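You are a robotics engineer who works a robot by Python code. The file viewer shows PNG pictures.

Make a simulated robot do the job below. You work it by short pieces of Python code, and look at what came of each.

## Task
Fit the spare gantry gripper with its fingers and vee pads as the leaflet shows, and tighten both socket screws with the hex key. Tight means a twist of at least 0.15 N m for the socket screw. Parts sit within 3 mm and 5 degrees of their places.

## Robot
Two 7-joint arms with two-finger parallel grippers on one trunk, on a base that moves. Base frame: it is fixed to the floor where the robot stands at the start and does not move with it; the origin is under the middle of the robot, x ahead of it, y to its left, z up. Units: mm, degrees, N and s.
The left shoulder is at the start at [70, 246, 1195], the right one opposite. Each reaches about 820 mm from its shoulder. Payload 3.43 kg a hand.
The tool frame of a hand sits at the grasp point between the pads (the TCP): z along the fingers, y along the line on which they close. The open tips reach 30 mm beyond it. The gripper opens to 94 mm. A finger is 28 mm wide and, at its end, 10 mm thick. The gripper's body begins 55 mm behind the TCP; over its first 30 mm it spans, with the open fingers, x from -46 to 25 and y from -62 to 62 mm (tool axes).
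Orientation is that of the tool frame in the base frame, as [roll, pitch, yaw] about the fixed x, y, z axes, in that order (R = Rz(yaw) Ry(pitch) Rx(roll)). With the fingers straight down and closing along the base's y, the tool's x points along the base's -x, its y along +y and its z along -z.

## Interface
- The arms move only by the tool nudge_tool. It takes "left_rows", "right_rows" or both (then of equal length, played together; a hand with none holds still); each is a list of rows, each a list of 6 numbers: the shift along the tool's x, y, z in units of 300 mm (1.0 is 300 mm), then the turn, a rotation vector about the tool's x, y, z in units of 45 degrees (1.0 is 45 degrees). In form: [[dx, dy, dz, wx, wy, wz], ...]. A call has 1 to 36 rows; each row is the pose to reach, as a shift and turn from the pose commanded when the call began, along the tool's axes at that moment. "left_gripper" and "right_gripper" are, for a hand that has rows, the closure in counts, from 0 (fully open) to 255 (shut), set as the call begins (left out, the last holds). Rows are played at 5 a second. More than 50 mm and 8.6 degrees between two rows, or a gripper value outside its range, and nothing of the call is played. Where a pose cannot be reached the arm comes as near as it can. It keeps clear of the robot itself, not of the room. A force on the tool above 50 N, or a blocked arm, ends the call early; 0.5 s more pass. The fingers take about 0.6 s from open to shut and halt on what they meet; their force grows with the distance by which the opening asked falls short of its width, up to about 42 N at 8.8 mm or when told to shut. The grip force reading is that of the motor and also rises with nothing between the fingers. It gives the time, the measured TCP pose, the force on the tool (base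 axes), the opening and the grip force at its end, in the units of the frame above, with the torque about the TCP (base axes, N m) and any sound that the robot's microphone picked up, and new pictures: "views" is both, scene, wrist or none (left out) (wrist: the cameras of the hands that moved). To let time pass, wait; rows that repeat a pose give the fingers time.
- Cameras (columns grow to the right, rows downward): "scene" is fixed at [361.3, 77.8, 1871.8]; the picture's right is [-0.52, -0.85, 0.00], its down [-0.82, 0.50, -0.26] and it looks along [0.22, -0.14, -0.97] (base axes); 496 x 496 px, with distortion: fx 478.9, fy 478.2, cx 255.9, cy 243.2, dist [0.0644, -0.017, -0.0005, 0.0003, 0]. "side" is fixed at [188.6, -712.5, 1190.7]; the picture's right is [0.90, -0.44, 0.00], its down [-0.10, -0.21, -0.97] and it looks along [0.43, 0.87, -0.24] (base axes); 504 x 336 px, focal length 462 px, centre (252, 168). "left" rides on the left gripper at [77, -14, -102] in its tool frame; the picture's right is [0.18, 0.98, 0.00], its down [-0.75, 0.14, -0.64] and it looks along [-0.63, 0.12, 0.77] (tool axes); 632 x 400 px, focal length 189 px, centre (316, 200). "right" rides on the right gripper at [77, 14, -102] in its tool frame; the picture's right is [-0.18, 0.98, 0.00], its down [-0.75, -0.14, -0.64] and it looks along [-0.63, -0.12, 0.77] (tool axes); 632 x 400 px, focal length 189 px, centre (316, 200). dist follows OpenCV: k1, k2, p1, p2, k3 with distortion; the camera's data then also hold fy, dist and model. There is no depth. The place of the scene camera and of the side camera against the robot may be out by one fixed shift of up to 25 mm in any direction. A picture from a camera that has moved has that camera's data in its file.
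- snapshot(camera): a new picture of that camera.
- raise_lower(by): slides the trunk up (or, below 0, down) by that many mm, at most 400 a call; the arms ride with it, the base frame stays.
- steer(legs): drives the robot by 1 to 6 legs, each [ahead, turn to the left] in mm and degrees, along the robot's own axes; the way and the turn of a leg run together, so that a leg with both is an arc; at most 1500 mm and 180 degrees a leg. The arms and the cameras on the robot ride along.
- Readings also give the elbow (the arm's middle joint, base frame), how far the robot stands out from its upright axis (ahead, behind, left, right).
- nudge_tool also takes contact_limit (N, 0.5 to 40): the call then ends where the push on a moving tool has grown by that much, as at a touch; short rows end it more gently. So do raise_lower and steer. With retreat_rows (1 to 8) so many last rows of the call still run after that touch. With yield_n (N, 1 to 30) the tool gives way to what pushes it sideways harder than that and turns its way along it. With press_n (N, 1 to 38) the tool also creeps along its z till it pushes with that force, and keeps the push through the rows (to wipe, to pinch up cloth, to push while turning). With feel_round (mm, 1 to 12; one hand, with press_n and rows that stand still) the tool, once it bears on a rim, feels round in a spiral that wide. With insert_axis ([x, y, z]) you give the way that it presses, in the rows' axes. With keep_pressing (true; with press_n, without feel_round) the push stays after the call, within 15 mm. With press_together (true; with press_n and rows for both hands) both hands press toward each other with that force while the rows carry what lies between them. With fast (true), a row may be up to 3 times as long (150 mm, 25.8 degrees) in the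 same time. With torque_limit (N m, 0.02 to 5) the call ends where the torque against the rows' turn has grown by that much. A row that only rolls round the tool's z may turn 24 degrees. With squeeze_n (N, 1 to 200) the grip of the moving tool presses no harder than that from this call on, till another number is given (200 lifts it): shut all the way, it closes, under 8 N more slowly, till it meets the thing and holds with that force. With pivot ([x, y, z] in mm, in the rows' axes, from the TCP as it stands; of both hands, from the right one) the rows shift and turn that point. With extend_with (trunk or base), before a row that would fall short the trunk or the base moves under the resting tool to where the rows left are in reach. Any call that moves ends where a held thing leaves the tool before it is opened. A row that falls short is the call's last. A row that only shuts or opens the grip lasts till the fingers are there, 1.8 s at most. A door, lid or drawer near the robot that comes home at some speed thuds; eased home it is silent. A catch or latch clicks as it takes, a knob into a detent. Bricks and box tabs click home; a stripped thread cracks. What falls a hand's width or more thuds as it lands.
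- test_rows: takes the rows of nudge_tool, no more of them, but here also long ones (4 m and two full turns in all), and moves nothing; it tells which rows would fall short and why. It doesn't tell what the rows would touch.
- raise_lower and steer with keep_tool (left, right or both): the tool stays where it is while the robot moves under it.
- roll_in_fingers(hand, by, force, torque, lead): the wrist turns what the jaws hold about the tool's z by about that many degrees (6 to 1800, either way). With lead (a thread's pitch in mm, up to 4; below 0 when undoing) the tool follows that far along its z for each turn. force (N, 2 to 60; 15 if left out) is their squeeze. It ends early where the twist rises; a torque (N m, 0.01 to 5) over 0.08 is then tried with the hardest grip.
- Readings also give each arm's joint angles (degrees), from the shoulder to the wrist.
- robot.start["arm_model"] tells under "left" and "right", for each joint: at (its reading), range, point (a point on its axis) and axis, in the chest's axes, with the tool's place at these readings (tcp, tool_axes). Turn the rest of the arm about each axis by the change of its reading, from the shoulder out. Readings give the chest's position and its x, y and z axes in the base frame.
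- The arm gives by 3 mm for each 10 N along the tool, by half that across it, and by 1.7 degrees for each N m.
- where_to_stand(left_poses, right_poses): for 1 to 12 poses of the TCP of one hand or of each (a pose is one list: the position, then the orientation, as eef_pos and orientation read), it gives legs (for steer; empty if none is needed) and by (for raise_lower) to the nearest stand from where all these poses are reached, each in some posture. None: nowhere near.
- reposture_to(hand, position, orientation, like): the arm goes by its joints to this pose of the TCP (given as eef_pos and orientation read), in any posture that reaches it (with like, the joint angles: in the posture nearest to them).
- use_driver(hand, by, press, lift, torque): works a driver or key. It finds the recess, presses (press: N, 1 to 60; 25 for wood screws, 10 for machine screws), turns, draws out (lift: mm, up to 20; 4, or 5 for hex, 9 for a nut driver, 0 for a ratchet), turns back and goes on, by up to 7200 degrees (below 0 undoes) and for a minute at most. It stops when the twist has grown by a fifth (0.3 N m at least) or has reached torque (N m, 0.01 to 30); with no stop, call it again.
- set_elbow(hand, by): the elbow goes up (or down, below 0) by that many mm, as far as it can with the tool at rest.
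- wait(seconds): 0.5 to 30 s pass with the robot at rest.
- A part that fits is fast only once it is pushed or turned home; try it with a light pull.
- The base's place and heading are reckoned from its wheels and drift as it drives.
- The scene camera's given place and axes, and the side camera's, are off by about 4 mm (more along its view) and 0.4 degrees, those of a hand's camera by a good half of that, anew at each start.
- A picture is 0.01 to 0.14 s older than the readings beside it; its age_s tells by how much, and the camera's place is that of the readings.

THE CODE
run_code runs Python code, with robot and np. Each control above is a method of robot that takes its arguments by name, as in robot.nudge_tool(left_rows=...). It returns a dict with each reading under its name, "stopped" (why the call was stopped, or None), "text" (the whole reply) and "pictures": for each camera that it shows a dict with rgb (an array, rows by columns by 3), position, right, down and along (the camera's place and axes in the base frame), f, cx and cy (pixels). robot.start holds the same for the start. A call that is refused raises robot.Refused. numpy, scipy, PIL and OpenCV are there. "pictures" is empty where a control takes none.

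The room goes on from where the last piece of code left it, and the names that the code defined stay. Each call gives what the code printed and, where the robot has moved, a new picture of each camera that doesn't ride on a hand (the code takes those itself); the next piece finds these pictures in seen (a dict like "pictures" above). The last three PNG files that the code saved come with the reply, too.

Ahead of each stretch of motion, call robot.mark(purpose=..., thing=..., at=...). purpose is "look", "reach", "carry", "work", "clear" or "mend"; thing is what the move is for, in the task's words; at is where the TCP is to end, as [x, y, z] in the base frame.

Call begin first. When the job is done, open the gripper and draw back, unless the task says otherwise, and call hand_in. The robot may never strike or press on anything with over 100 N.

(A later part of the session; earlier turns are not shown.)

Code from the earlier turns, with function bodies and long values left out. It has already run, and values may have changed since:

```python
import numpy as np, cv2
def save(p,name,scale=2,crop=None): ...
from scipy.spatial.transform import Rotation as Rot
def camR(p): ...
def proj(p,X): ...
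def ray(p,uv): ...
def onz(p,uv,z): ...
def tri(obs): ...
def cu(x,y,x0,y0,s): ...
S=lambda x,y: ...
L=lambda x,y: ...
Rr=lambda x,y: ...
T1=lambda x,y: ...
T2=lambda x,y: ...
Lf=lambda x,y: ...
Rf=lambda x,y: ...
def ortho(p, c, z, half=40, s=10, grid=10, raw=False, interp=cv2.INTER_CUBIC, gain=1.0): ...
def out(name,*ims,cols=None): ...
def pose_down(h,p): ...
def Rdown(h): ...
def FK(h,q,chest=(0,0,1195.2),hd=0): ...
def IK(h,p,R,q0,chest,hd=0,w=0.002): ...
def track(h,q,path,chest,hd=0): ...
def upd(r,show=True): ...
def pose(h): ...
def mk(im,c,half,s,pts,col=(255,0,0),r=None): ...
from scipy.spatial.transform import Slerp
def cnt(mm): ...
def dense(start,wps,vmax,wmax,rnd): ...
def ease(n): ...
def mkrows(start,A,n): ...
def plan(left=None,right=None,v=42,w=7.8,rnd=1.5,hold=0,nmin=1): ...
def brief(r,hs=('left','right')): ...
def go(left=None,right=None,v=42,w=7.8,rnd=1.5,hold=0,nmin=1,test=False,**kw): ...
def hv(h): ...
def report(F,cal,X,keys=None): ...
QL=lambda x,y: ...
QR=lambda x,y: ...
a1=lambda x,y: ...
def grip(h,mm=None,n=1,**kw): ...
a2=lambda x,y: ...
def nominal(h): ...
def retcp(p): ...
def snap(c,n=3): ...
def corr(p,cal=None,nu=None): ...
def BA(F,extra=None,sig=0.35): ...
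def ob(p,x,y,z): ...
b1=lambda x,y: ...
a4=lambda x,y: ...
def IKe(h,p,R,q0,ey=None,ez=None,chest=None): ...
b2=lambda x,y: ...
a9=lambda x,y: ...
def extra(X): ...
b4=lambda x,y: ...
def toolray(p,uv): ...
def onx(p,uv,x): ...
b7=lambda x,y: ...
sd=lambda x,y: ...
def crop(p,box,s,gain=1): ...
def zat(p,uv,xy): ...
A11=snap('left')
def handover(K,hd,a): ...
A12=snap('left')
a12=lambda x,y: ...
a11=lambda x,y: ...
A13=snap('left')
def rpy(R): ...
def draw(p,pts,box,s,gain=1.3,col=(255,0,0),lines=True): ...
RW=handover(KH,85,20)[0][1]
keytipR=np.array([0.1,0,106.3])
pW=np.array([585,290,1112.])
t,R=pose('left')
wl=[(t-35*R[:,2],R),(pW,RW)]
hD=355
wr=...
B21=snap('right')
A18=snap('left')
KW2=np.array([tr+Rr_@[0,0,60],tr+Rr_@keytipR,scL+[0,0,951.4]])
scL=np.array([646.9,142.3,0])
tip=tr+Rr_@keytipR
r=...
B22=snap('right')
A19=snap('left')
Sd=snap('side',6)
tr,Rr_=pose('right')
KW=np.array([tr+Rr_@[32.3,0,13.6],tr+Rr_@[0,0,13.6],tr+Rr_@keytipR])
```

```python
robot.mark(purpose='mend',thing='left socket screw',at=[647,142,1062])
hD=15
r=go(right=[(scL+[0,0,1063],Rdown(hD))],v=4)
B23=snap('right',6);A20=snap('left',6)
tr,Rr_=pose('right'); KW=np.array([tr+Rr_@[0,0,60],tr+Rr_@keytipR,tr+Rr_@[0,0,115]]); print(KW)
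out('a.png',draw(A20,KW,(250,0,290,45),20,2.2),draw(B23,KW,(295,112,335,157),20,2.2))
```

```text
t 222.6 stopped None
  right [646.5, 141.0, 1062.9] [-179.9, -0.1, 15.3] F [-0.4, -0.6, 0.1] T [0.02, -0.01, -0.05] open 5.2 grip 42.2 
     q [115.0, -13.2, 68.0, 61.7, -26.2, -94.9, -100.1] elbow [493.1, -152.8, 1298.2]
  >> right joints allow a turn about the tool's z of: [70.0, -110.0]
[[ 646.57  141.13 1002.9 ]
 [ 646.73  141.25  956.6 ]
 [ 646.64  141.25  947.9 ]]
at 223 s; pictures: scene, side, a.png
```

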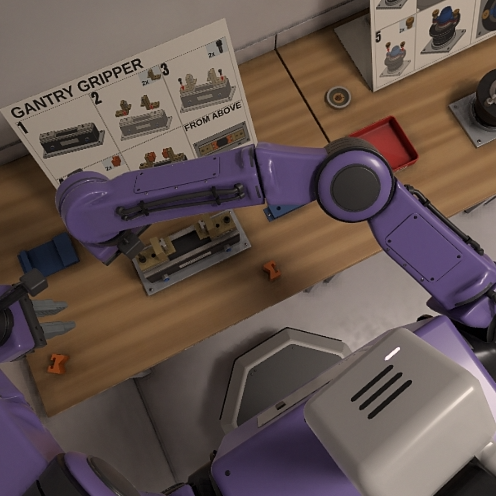

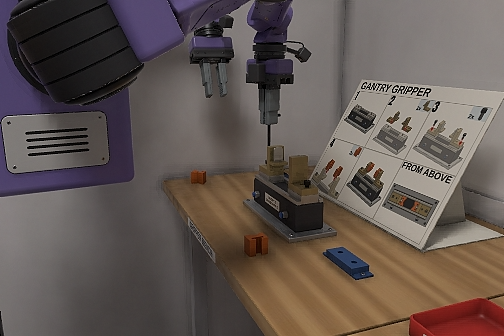

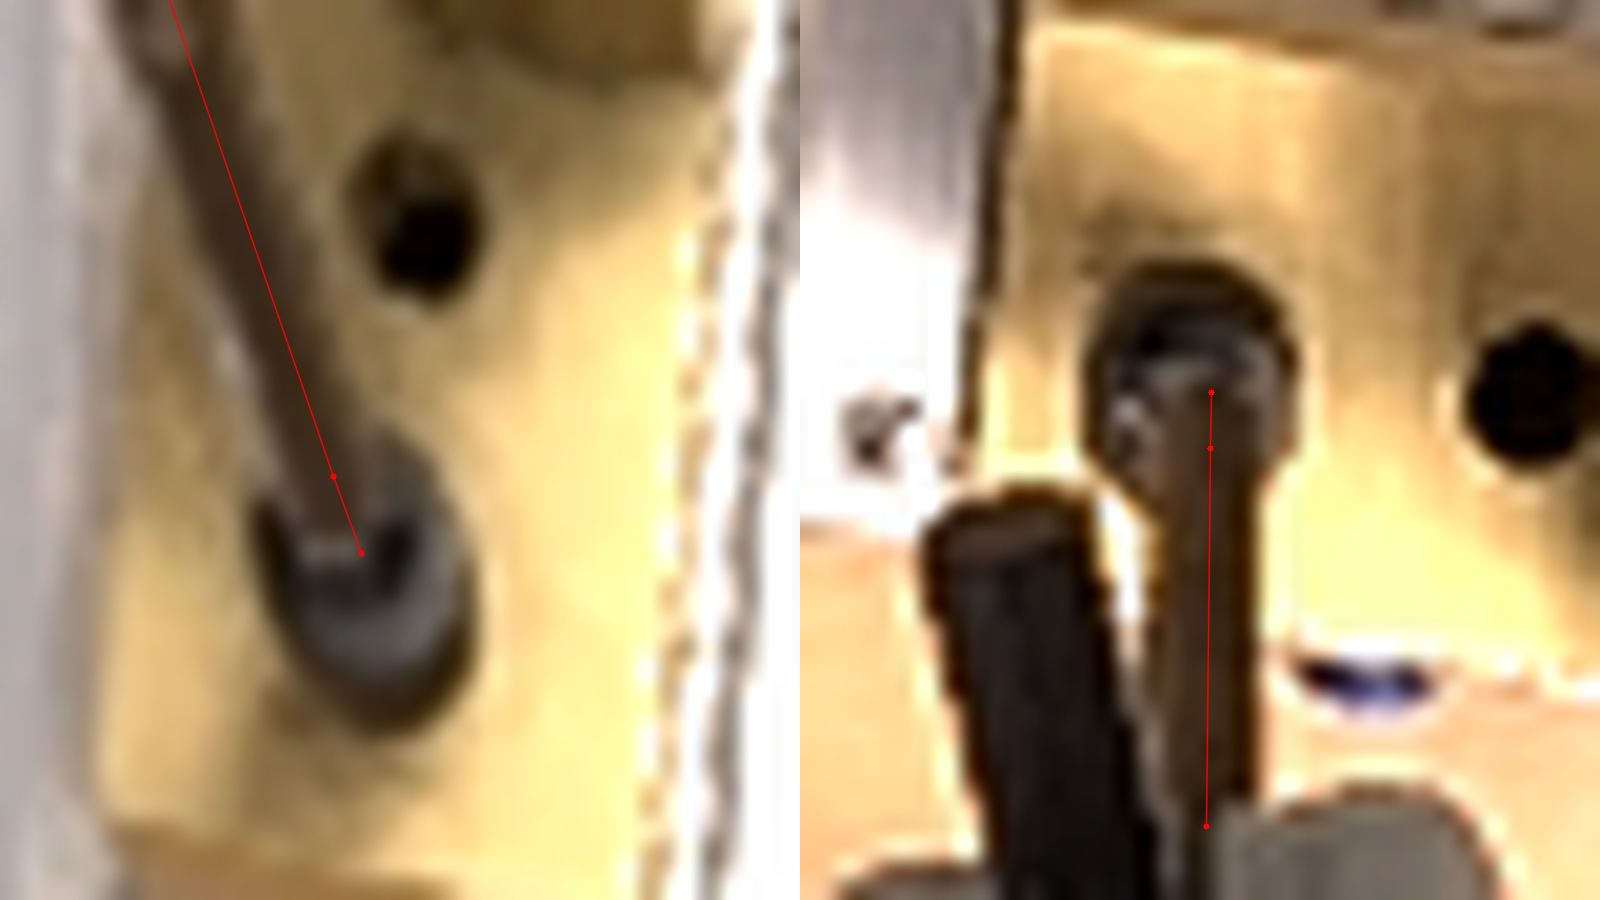

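```python
for sgn in (1,-1):
    rows=[[0,0,0,0,0,sgn*15*i/45] for i in range(1,13)]
    print(sgn,robot.test_rows(right_rows=rows)['text'])
Sd=snap('side',8); Sc=snap('scene',4)
KW=np.array([tr+Rr_@[32.3,0,13.6],tr+Rr_@[0,0,13.6],tr+Rr_@[0,0,30],tr+Rr_@keytipR])
out('a.png',draw(Sd,KW,(240,95,300,185),11,1.5)); 
def rect(p,O,ax,ay,xr,yr,s,gain=2):
    xs=np.arange(xr[0],xr[1],1/s)+.5/s; ys=np.arange(yr[0],yr[1],1/s)+.5/s
    XX,YY=np.meshgrid(xs,ys); W=O+XX[...,None]*ax+YY[...,None]*ay
    uv=proj(corr(p),W.reshape(-1,3)).reshape(*XX.shape,2).astype(np.float32)-.5
    im=np.clip(cv2.remap(p['rgb'],uv[...,0],uv[...,1],cv2.INTER_CUBIC).astype(float)*gain,0,255).astype(np.uint8); ov=im.copy()
    for x in np.arange(np.ceil(xr[0]/5)*5,xr[1],5):
        j=int((x-xr[0])*s);cv2.line(ov,(j,0),(j,im.shape[0]),(0,255,255),1);cv2.putText(im,'%d'%x,(j+2,12),0,.4,(255,255,0))
    for y in np.arange(np.ceil(yr[0]/5)*5,yr[1],5):
        i=int((y-yr[0])*s);cv2.line(ov,(0,i),(im.shape[1],i),(0,255,255),1);cv2.putText(im,'%d'%y,(2,i-2),0,.4,(255,255,0))
    return cv2.addWeighted(im,.7,ov,.3,0)
out('b.png',rect(A13,np.array([764.4,279.1,866.]),hv(355.2),hv(85.2),(-15,40),(-10,100),9,1.6),rect(A12,np.array([764.4,279.1,866.]),hv(355.2),hv(85.2),(-15,40),(-10,100),9,1.6),rect(A11,np.array([764.4,279.1,866.]),hv(355.2),hv(85.2),(-15,40),(-10,100),9,2))
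```

```text
1 every row is in reach
-1 right hand would fall short: row 8, 9, 10, 11, 12 (row 8: joint 6, 7 at its end (1 is at the shoulder); short by 1.0 mm and 5.0 degrees; another posture of the arm reaches the last pose; with extend_with the robot looks for a place from which the rows are in reach)
at 223 s; pictures: scene, side, a.png, b.png
```

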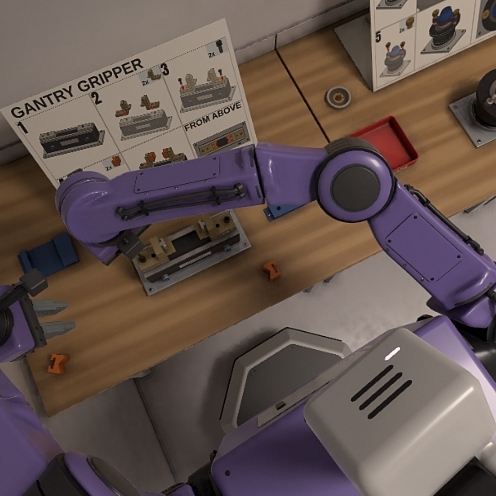

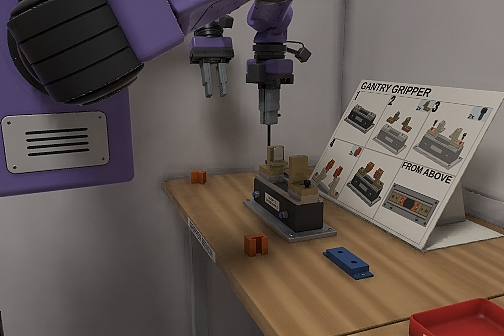

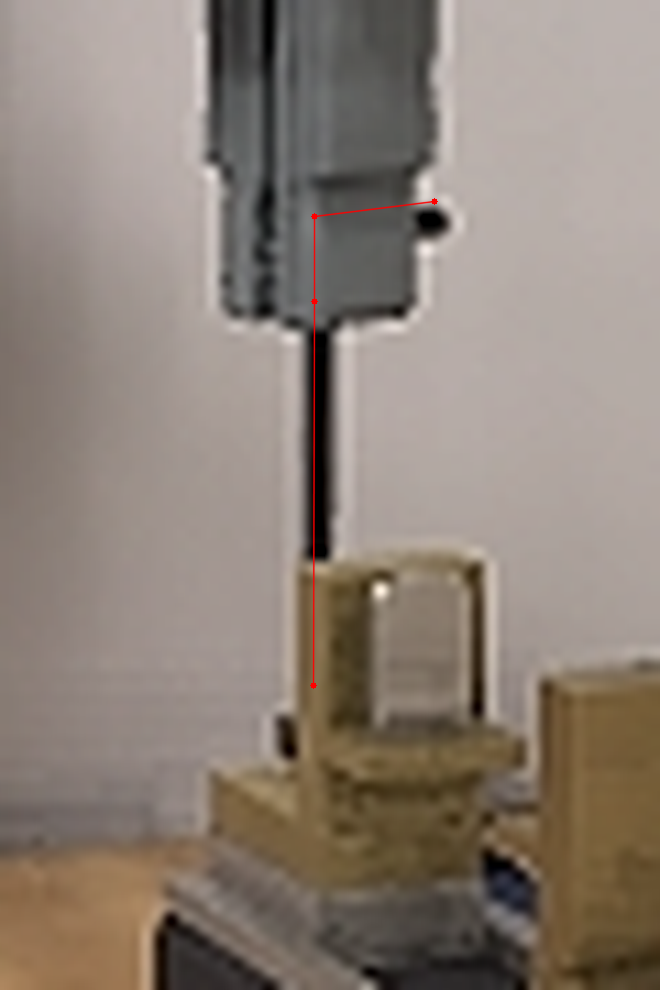

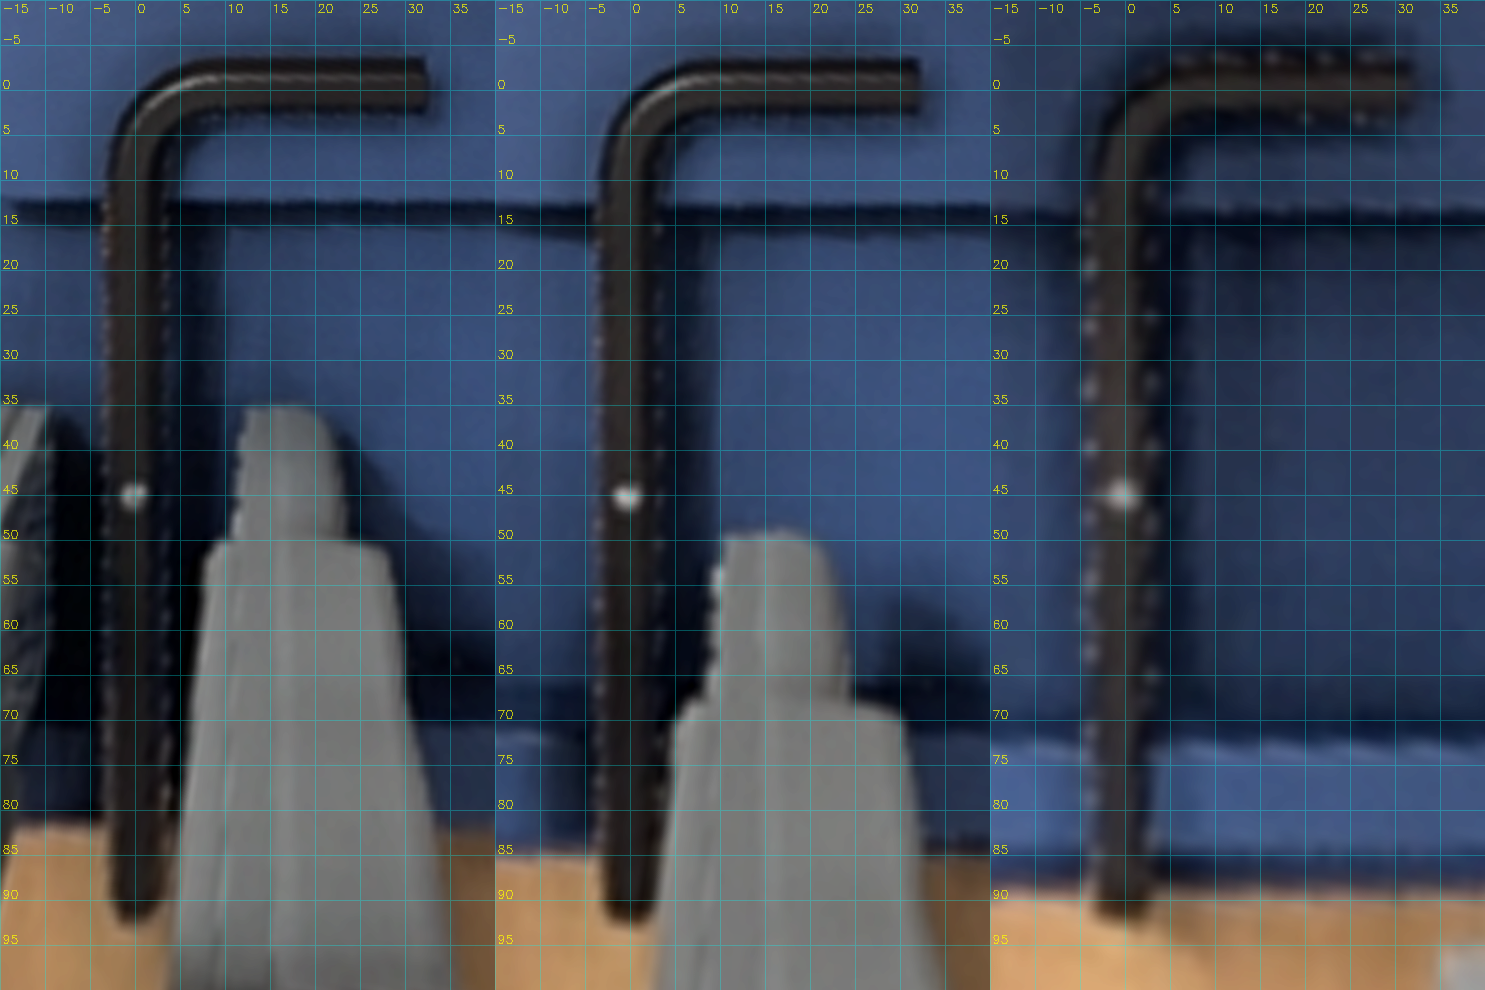

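```python
def tipnow():
    t,R=pose('right'); return t+R@keytipR
scL=np.array([646.2,142.1,0])
r=go(right=[(scL+[0,0,1061.5],Rdown(hD)),(scL+[0,0,1049],Rdown(hD))],v=2,rnd=0.3,contact_limit=4); print(tipnow())
B24=snap('right',4);A21=snap('left',4)
out('a.png',crop(A21,(250,0,290,45),20,2.2),crop(B24,(295,112,335,157),20,2.2))
```

```text
t 224.3 stopped stopped in row 6 (right hand): the force on the tool changed by as much as was asked; the commanded pose now lies on the row's line, as far along as the tool got
  right [646.1, 142.5, 1058.3] [179.8, 0.4, 14.8] F [1.5, 0.7, 1.0] T [-0.01, 0.0, 0.0] open 5.2 grip 41.9 
     q [114.6, -14.1, 67.5, 60.7, -25.8, -95.3, -99.7] elbow [494.5, -148.2, 1293.8]
  >> right joints allow a turn about the tool's z of: [70.0, -110.0]
  >> stopped in row 6 (right hand): the force on the tool changed by as much as was asked; the commanded pose now lies on the row's line, as far along as the tool got
[645.57 141.98 952.  ]
at 224 s; pictures: scene, side, a.png
```

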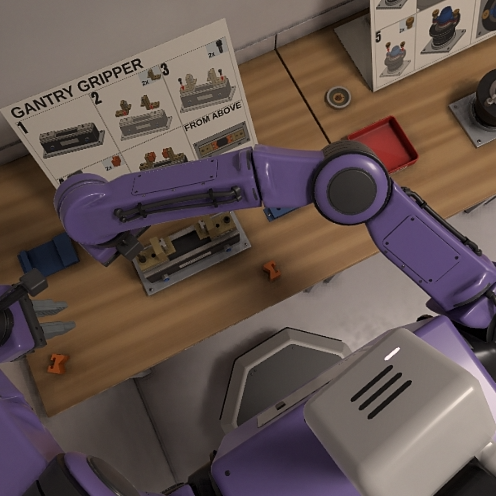

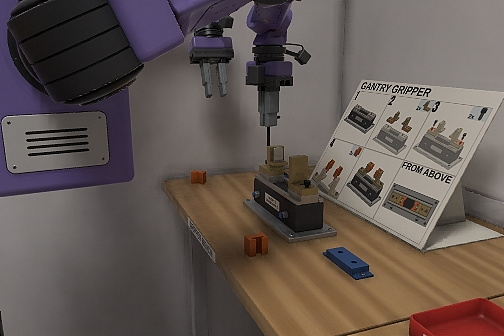

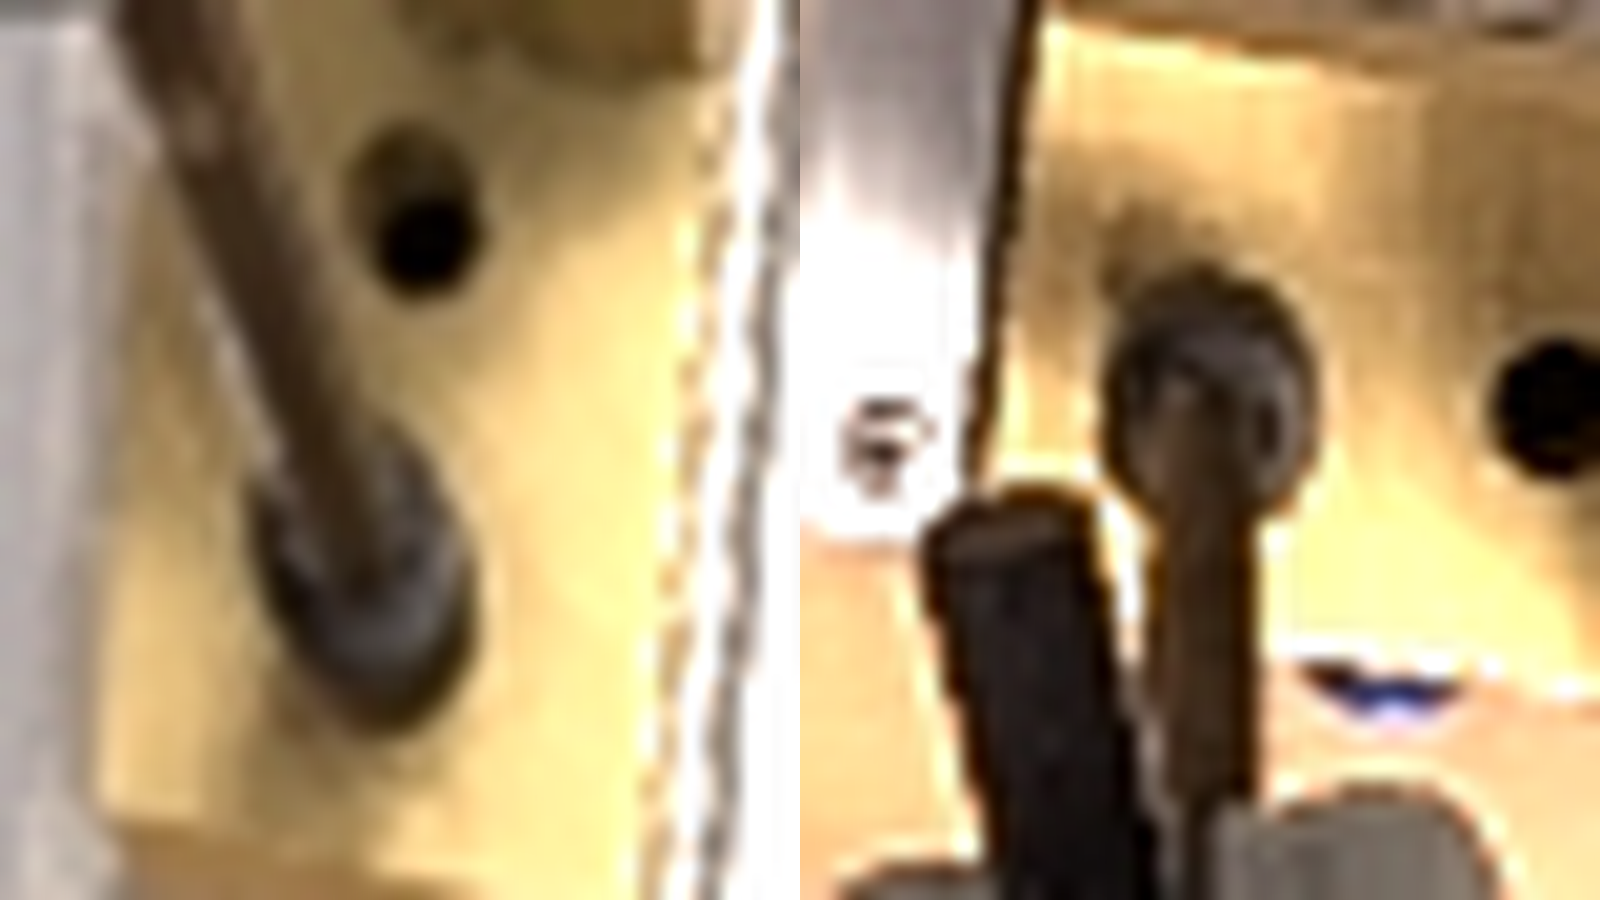

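```python
def roll(deg,step,hold=0,dz=0,**kw):
    n=int(np.ceil(abs(deg)/step))
    rows=[[0,0,dz*(i+1)/n/300,0,0,deg*(i+1)/n/45] for i in range(n)]
    r=upd(robot.nudge_tool(right_rows=rows+[rows[-1]]*hold,**kw),False); brief(r,['right']); print('  tip',tipnow()); return r
robot.mark(purpose='work',thing='left socket screw',at=[646,142,1054])
r=roll(70,5,press_n=6)
B25=snap('right',4);A22=snap('left',4)
out('a.png',crop(A22,(250,0,290,45),20,2.2),crop(B25,(295,112,335,157),20,2.2))
```

```text
t 227.6 stopped None
  right [646.1, 141.7, 1057.7] [-180.0, 0.1, -55.3] F [-0.6, 1.5, 5.3] T [0.2, 0.07, -0.03] open 5.2 grip 42.0 
     q [125.1, -19.3, 52.7, 61.5, -9.5, -85.2, -41.0] elbow [467.2, -130.9, 1329.3]
  >> right joints allow a turn about the tool's z of: [0.0, -180.0]
  tip [646.05 141.77 951.4 ]
at 228 s; pictures: scene, side, a.png
```

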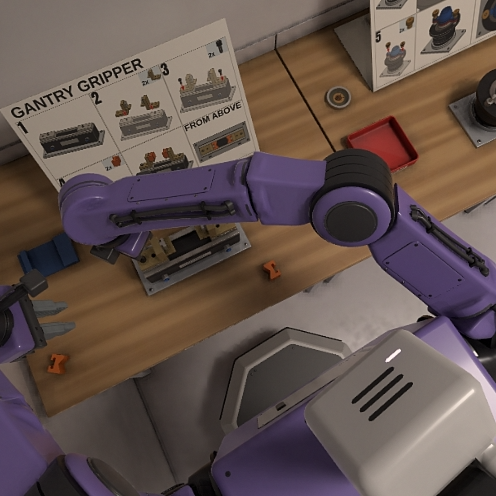

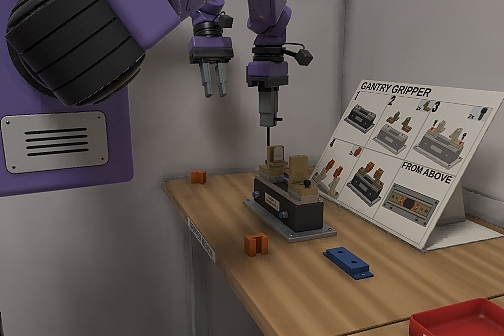

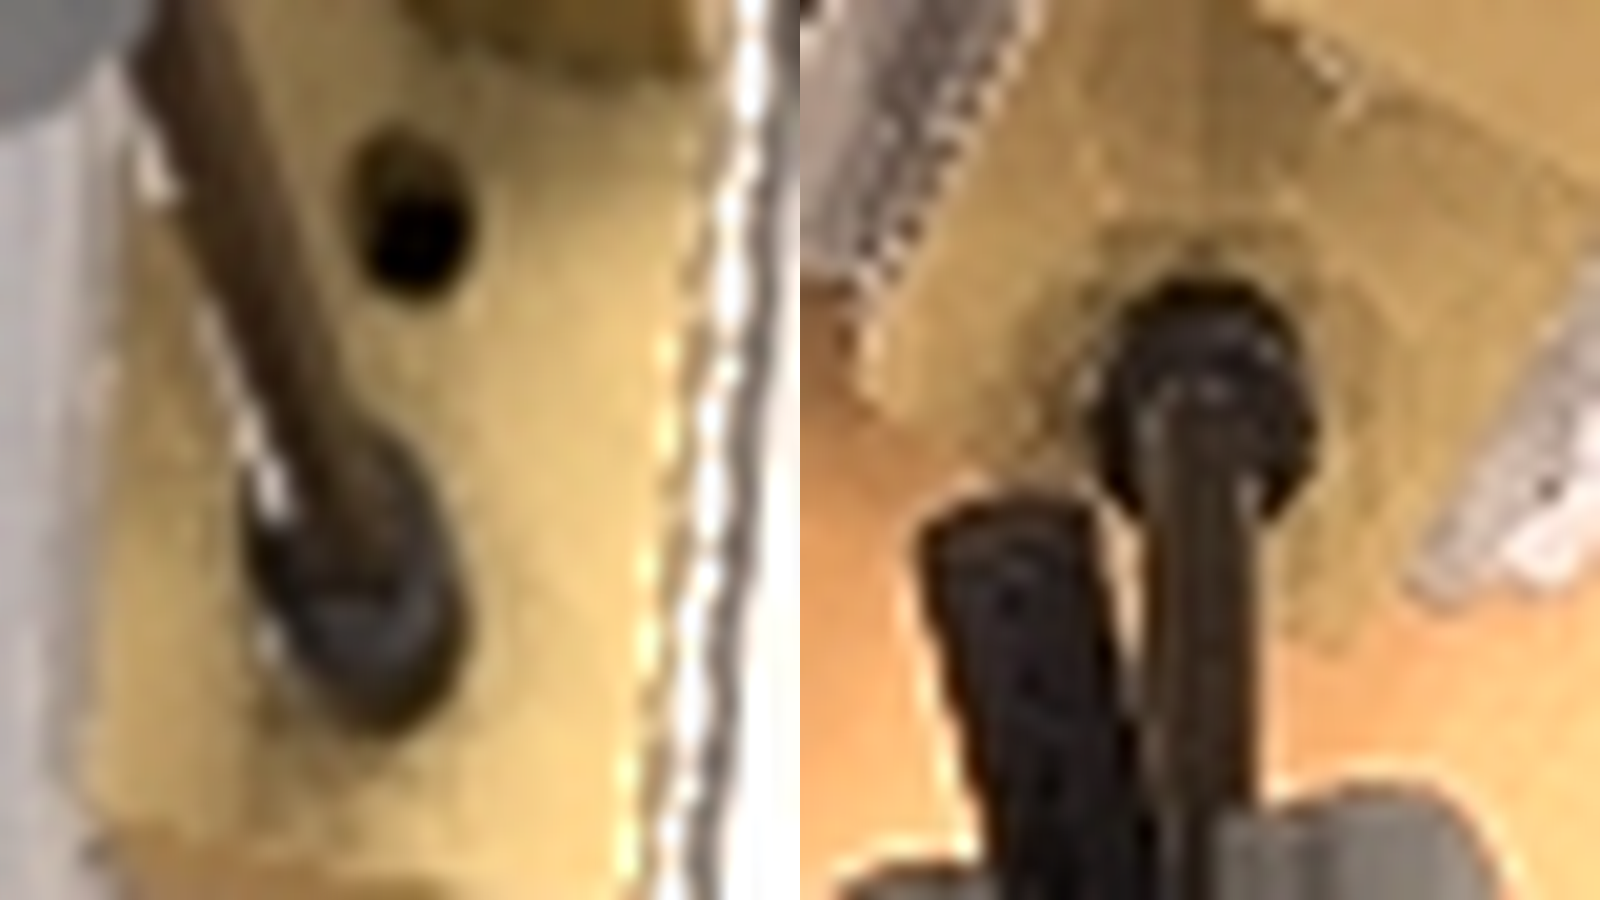

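```python
def rollx(deg,step,dw=(0,0,0),first=1,hold=0,**kw):
    t,R=pose('right'); d=R.T@np.array(dw,float)
    n=int(np.ceil(abs(deg)/step))
    rows=[list(d*min(1,(i+1)/first)/300)+[0,0,deg*(i+1)/n/45] for i in range(n)]
    rows=[[float(x) for x in q] for q in rows]
    r=upd(robot.nudge_tool(right_rows=rows+[rows[-1]]*hold,**kw),False); brief(r,['right']); print('  tip',tipnow(),r.get('right_mean force')); return r
r=rollx(-75,4,dw=(0,0.5,0.8),hold=2,press_n=2)
```

```text
t 232.2 stopped None
  right [645.8, 142.1, 1057.1] [179.6, 0.0, 20.0] F [-0.9, -0.5, 1.8] T [-0.01, 0.04, -0.02] open 5.2 grip 42.0 
     q [116.0, -14.6, 65.4, 61.4, -24.5, -93.2, -106.0] elbow [488.2, -150.1, 1297.1]
  >> right joints allow a turn about the tool's z of: [60.0, -100.0]
  tip [646.15 141.44 950.8 ] [-0.22, -0.09, 1.71]
at 232 s; pictures: scene, side
```

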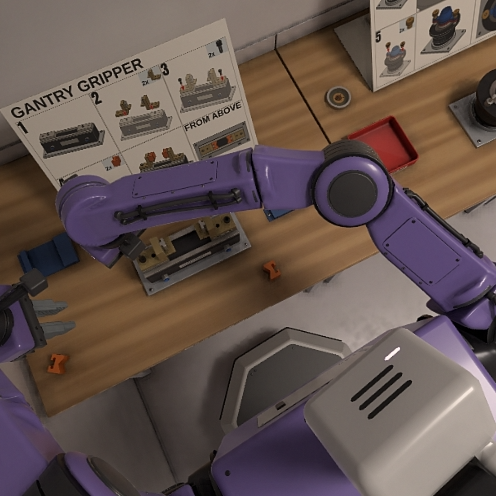

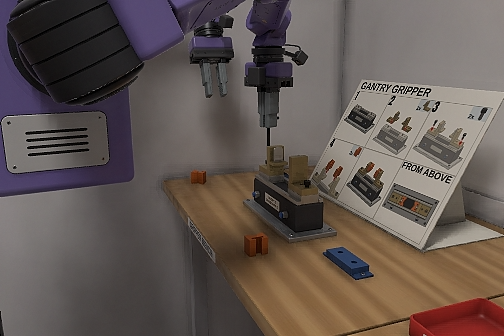

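```python
r=rollx(30,5,hold=2,press_n=10)
B26=snap('right',4);A23=snap('left',4)
out('a.png',crop(A23,(250,0,290,45),20,2.2),crop(B26,(295,112,335,157),20,2.2))
```

```text
t 234.2 stopped None
  right [645.7, 143.5, 1054.0] [179.9, -0.5, -10.0] F [1.1, -1.1, 10.0] T [0.02, -0.03, 0.02] open 5.2 grip 42.2 
     q [120.4, -16.8, 59.0, 61.7, -18.2, -88.3, -80.9] elbow [479.1, -138.4, 1314.6]
  >> right joints allow a turn about the tool's z of: [30.0, -130.0]
  tip [646.68 143.14 947.71] [0.89, -0.06, 9.63]
at 234 s; pictures: scene, side, a.png
```

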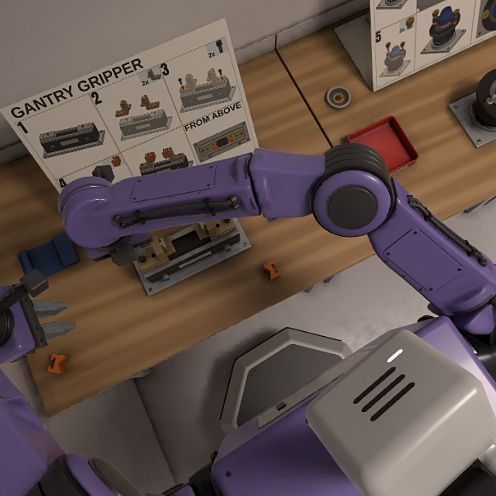

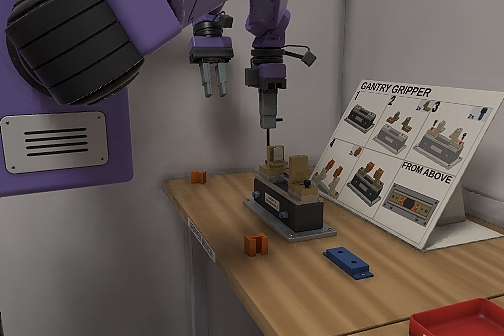

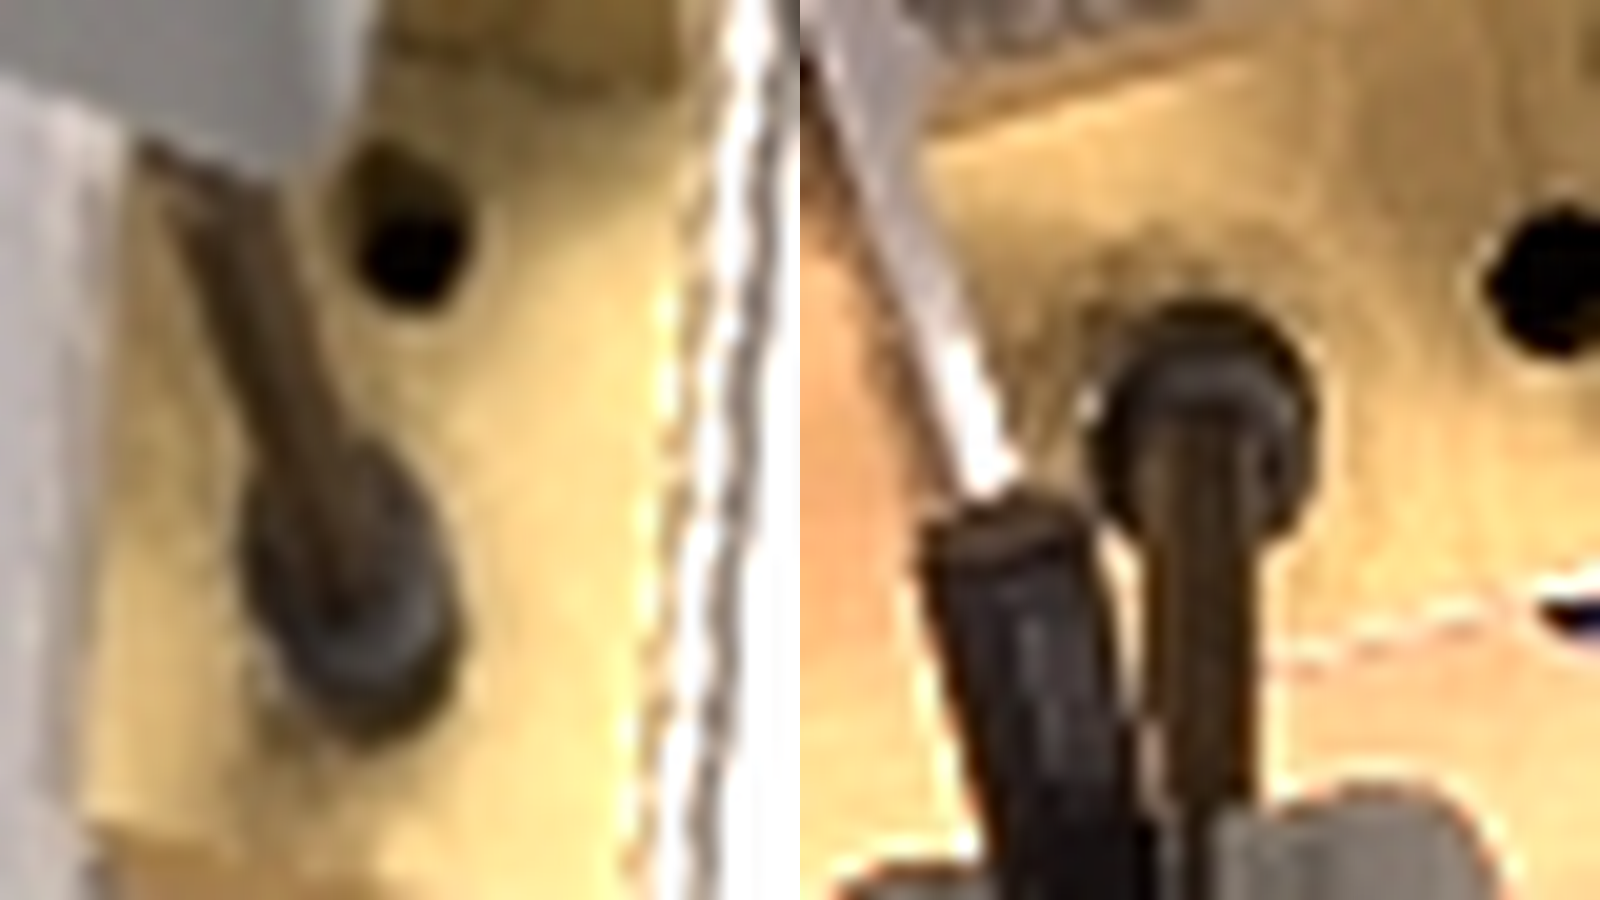

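```python
rows=[[0,0,0,0,0,15*i/45] for i in range(1,17)]
print(robot.test_rows(right_rows=rows)['text'])
r=rollx(170,12,press_n=5,torque_limit=0.25)
```

```text
every row is in reach
t 235.9 stopped stopped in row 6 (right hand): the arm was blocked (upper arm on the robot's body); the commanded pose is now the measured one
  right [646.7, 141.9, 1055.1] [-179.7, 0.3, -58.6] F [0.0, 0.0, 1.4] T [0.03, 0.05, 0.02] open 5.2 grip 42.0 
     q [127.1, -20.8, 49.3, 62.3, -5.8, -82.5, -40.5] elbow [459.3, -124.8, 1335.2]
  >> right joints allow a turn about the tool's z of: [0.0, -180.0]
  >> the right upper arm leant on something, up to 34 N
  >> hardest press of base, trunk or arm so far: 33 N
  >> stops so far: 1
  >> stopped in row 6 (right hand): the arm was blocked (upper arm on the robot's body); the commanded pose is now the measured one
  tip [646.94 142.58 948.8 ] None
at 236 s; hardest press of base, trunk or arm so far: 33 N; pictures: scene, side
```

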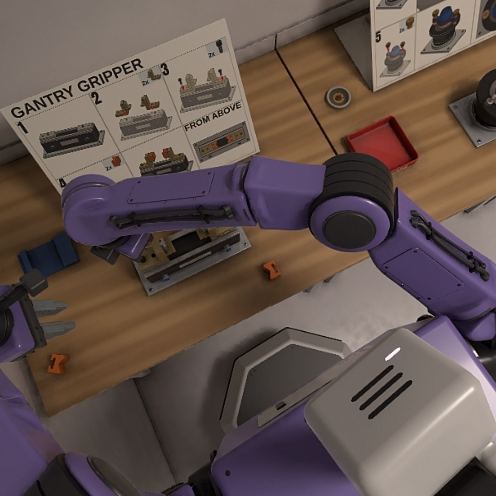

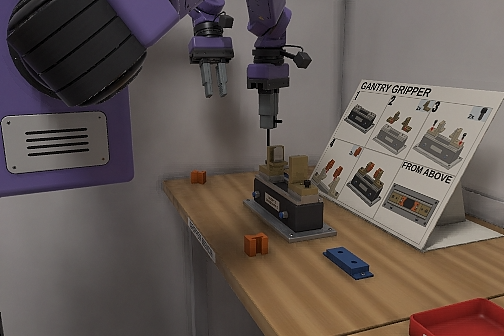

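```python
def allow(r):
    for l in r['text'].split('\n'):
        if l.startswith("right joints allow"): return eval(l.split(':')[1])
def heading():
    R=pose('right')[1]; return np.degrees(np.arctan2(R[1,0],R[0,0]))
def back(deg,xy,up=8.0,end=5.5,step=20):
    # lift out, turn back, come down to just over the mouth
    t,R=pose('right'); h0=heading(); n=int(np.ceil(abs(deg)/step)); rows=[]
    def row(p,Rw): return [float(x) for x in list(R.T@(p-t)/300)+list(np.degrees(Rot.from_matrix(R.T@Rw).as_rotvec())/45)]
    rows.append(row(t+[0,0,up*.6],R)); rows.append(row(t+[0,0,up],R))
    pe=np.array([xy[0],xy[1],t[2]+up]); base=np.array(row(pe,Rdown(h0)))
    for i in range(1,n+1):
        a=-deg*i/n
        Rw=Rot.from_rotvec(np.radians(base[3:]*45))*Rot.from_rotvec([0,0,np.radians(a)])
        rv=np.degrees(Rw.as_rotvec())
        if abs(a)>150 and np.sign(rv[2])!=np.sign(a): rv=rv*(1-360/np.linalg.norm(rv))
        rows.append([float(x) for x in list(base[:3]*[1,1,1]+np.array([0,0,(up-end)/300])*(i==n))+list(rv/45)])
    return rows
robot.mark(purpose='mend',thing='left socket screw',at=[647,142,1062])
rows=back(121.5,(646.5,142.4),up=8,end=8,step=8.3)
r=upd(robot.nudge_tool(right_rows=rows),False); brief(r,['right']); print(tipnow())
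r=upd(robot.set_elbow(hand='right',by=-65),False); brief(r,['right']); print(tipnow(),allow(r))
```

```text
t 239.8 stopped None
  right [645.0, 141.9, 1063.4] [179.9, -0.2, 63.1] F [0.5, -0.4, 0.2] T [0.03, 0.0, 0.01] open 5.2 grip 42.0 
     q [108.4, -11.5, 77.3, 61.7, -34.7, -102.1, -141.5] elbow [503.0, -160.9, 1274.1]
  >> right joints allow a turn about the tool's z of: [130.0, -60.0]
  >> the right upper arm leant on something, up to 33 N
  >> hardest press of base, trunk or arm so far: 33 N
  >> stops so far: 1
[645.38 142.24 957.1 ]
t 240.8 stopped None
  right [645.5, 141.5, 1063.2] [179.9, -0.1, 63.0] F [0.0, 0.1, -0.6] T [0.0, 0.03, -0.01] open 5.2 grip 41.9 
     q [93.0, -10.8, 98.1, 61.5, -49.6, -121.2, -129.1] elbow [516.2, -167.5, 1207.3]
  >> hardest press of base, trunk or arm so far: 33 N
  >> stops so far: 1
[645.79 141.67 956.9 ] None
at 241 s; hardest press of base, trunk or arm so far: 33 N; pictures: scene, side
```

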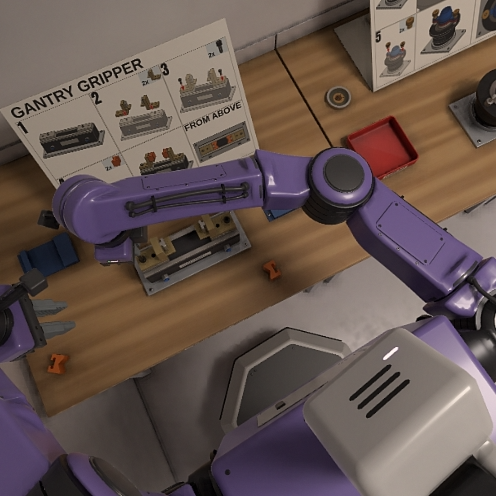

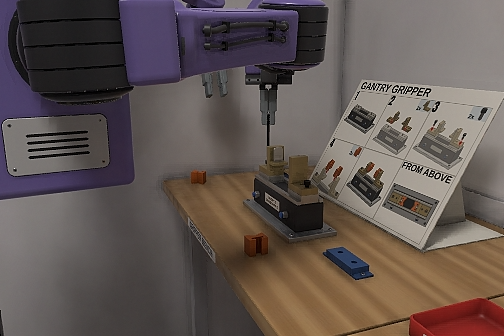

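```python
def insert(xy,ztip,lim=5,v=2.5,dh=0):
    t,R=pose('right'); h=heading()+dh; Rw=Rdown(h)
    p=np.array([xy[0],xy[1],0])-(Rw@keytipR)*[1,1,0]
    r=go(right=[(p+[0,0,t[2]-2],Rw),(p+[0,0,ztip+106.3],Rw)],v=v,rnd=0.3,contact_limit=lim); print('  tip',tipnow()); return r
robot.mark(purpose='work',thing='left socket screw',at=[646,142,1054])
r=insert((646.4,142.2),945)
```

```text
t 242.9 stopped stopped in row 7 (right hand): the force on the tool changed by as much as was asked; the commanded pose now lies on the row's line, as far along as the tool got
  right [647.2, 141.2, 1054.1] [179.8, -0.1, 63.0] F [0.9, -0.4, -0.2] T [-0.01, -0.04, -0.02] open 5.2 grip 41.9 
     q [92.4, -10.7, 97.3, 61.7, -50.5, -120.0, -129.8] elbow [517.2, -166.6, 1202.9]
  >> right joints allow a turn about the tool's z of: [230.0, -60.0]
  >> hardest press of base, trunk or arm so far: 33 N
  >> stops so far: 1
  >> stopped in row 7 (right hand): the force on the tool changed by as much as was asked; the commanded pose now lies on the row's line, as far along as the tool got
  tip [647.66 141.29 947.8 ]
at 243 s; hardest press of base, trunk or arm so far: 33 N; pictures: scene, side
```

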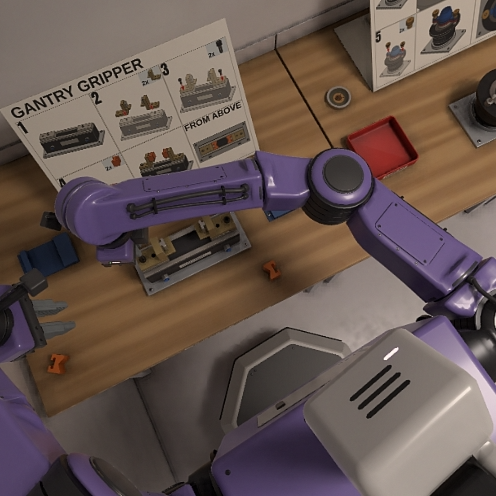

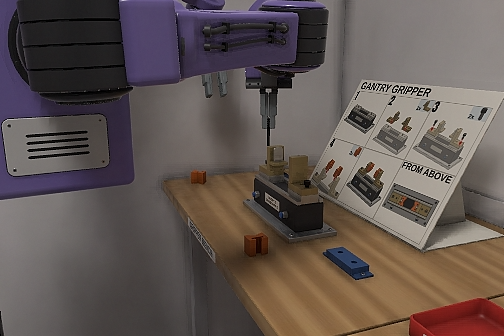

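```python
turned=48+30
r=rollx(180,13,press_n=4,torque_limit=0.25); turned+=180
```

```text
t 246.2 stopped None
  right [647.6, 142.0, 1054.4] [179.8, -0.1, -116.9] F [-0.5, -0.2, 2.2] T [-0.02, -0.02, 0.01] open 5.2 grip 41.9 
     q [122.3, -17.9, 56.1, 61.0, -13.8, -87.3, 23.6] elbow [474.5, -136.4, 1318.3]
  >> right joints allow a turn about the tool's z of: [10.0, -240.0]
  >> hardest press of base, trunk or arm so far: 33 N
  >> stops so far: 1
  tip [647.14 141.91 948.1 ] None
at 246 s; hardest press of base, trunk or arm so far: 33 N; pictures: scene, side
```

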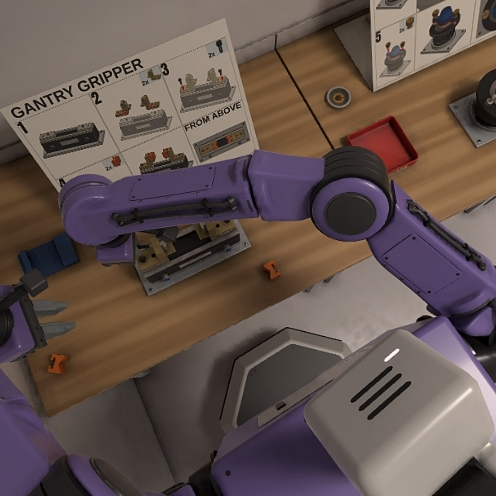

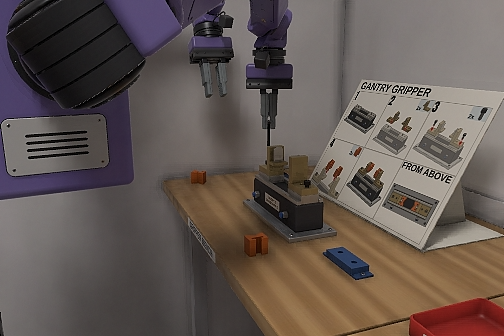

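```python
def goback(deg,up=7.5,step=20):
    t,R=pose('right'); n=int(np.ceil(abs(deg)/step))
    rows=[[0,0,-up*.6/300,0,0,0],[0,0,-up/300,0,0,0]]+[[0,0,-up/300,0,0,-deg*u/45] for u in ease(n+2)]
    r=upd(robot.nudge_tool(right_rows=[[float(x) for x in q] for q in rows]),False); brief(r,['right']); print('  tip',tipnow()); return r
r=goback(180)
if r['stopped'] is None:
    r=insert((646.9,141.7),944); print(allow(r))
```

```text
t 249.1 stopped None
  right [646.0, 144.8, 1060.4] [179.8, 0.1, 63.3] F [-0.3, -0.2, 0.6] T [0.01, -0.01, 0.05] open 5.2 grip 41.9 
     q [98.2, -10.8, 90.5, 60.9, -45.0, -114.0, -133.8] elbow [514.2, -165.0, 1229.1]
  >> right joints allow a turn about the tool's z of: [190.0, -60.0]
  >> hardest press of base, trunk or arm so far: 33 N
  >> stops so far: 1
  tip [646.29 144.56 954.1 ]
t 250.7 stopped stopped in row 5 (right hand): the force on the tool changed by as much as was asked; the commanded pose now lies on the row's line, as far along as the tool got
  right [648.6, 139.8, 1059.1] [-179.4, -0.2, 63.1] F [0.9, 0.2, -0.5] T [-0.01, -0.02, 0.02] open 5.2 grip 42.2 
     q [97.9, -9.8, 90.5, 61.6, -45.0, -113.3, -134.4] elbow [515.7, -170.2, 1231.3]
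  >> right joints allow a turn about the tool's z of: [200.0, -60.0]
  >> hardest press of base, trunk or arm so far: 33 N
  >> stops so far: 1
  >> stopped in row 5 (right hand): the force on the tool changed by as much as was asked; the commanded pose now lies on the row's line, as far along as the tool got
  tip [647.82 140.72 952.81]
[200.0, -60.0]
at 251 s; hardest press of base, trunk or arm so far: 33 N; pictures: scene, side
```

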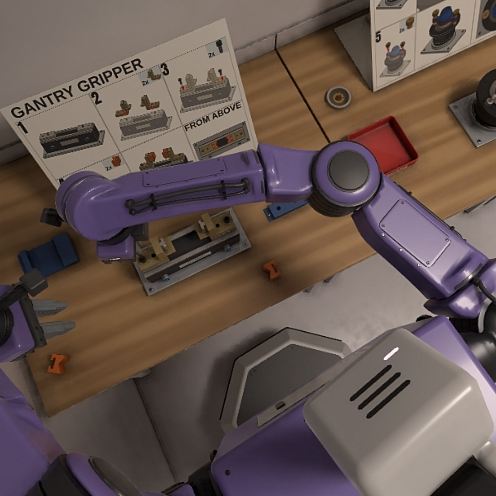

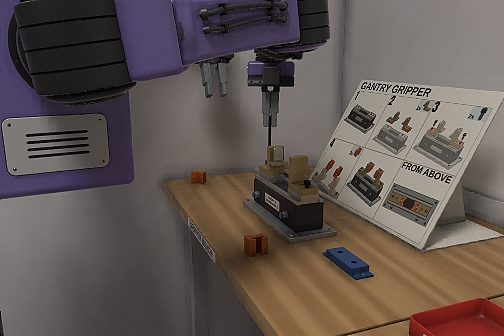

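```python
t,R=pose('right')
r=go(right=[(t+[-1.5,2.2,2.5],Rdown(63.0))],v=3)
r=upd(robot.set_elbow(hand='right',by=-40),False); brief(r,['right']); print(tipnow())
B27=snap('right',4);A24=snap('left',4)
out('a.png',crop(A24,(250,0,290,45),20,2.2),crop(B27,(295,112,335,157),20,2.2))
```

```text
t 251.8 stopped None
  right [646.9, 143.2, 1060.8] [179.5, 0.4, 63.1] F [-0.3, 0.0, 0.0] T [0.01, 0.04, 0.01] open 5.2 grip 41.5 
     q [98.6, -10.9, 90.0, 60.7, -44.6, -114.1, -133.8] elbow [516.3, -163.0, 1230.8]
  >> right joints allow a turn about the tool's z of: [190.0, -60.0]
  >> hardest press of base, trunk or arm so far: 33 N
  >> stops so far: 1
t 252.9 stopped None
  right [647.8, 142.5, 1061.5] [179.5, 0.4, 63.2] F [-0.1, 0.3, -0.7] T [0.01, 0.0, 0.02] open 5.2 grip 41.8 
     q [89.4, -11.8, 102.4, 60.9, -52.5, -126.2, -126.7] elbow [516.4, -161.0, 1193.0]
  >> hardest press of base, trunk or arm so far: 33 N
  >> stops so far: 1
[648.34 141.51 955.21]
at 253 s; hardest press of base, trunk or arm so far: 33 N; pictures: scene, side, a.png
```

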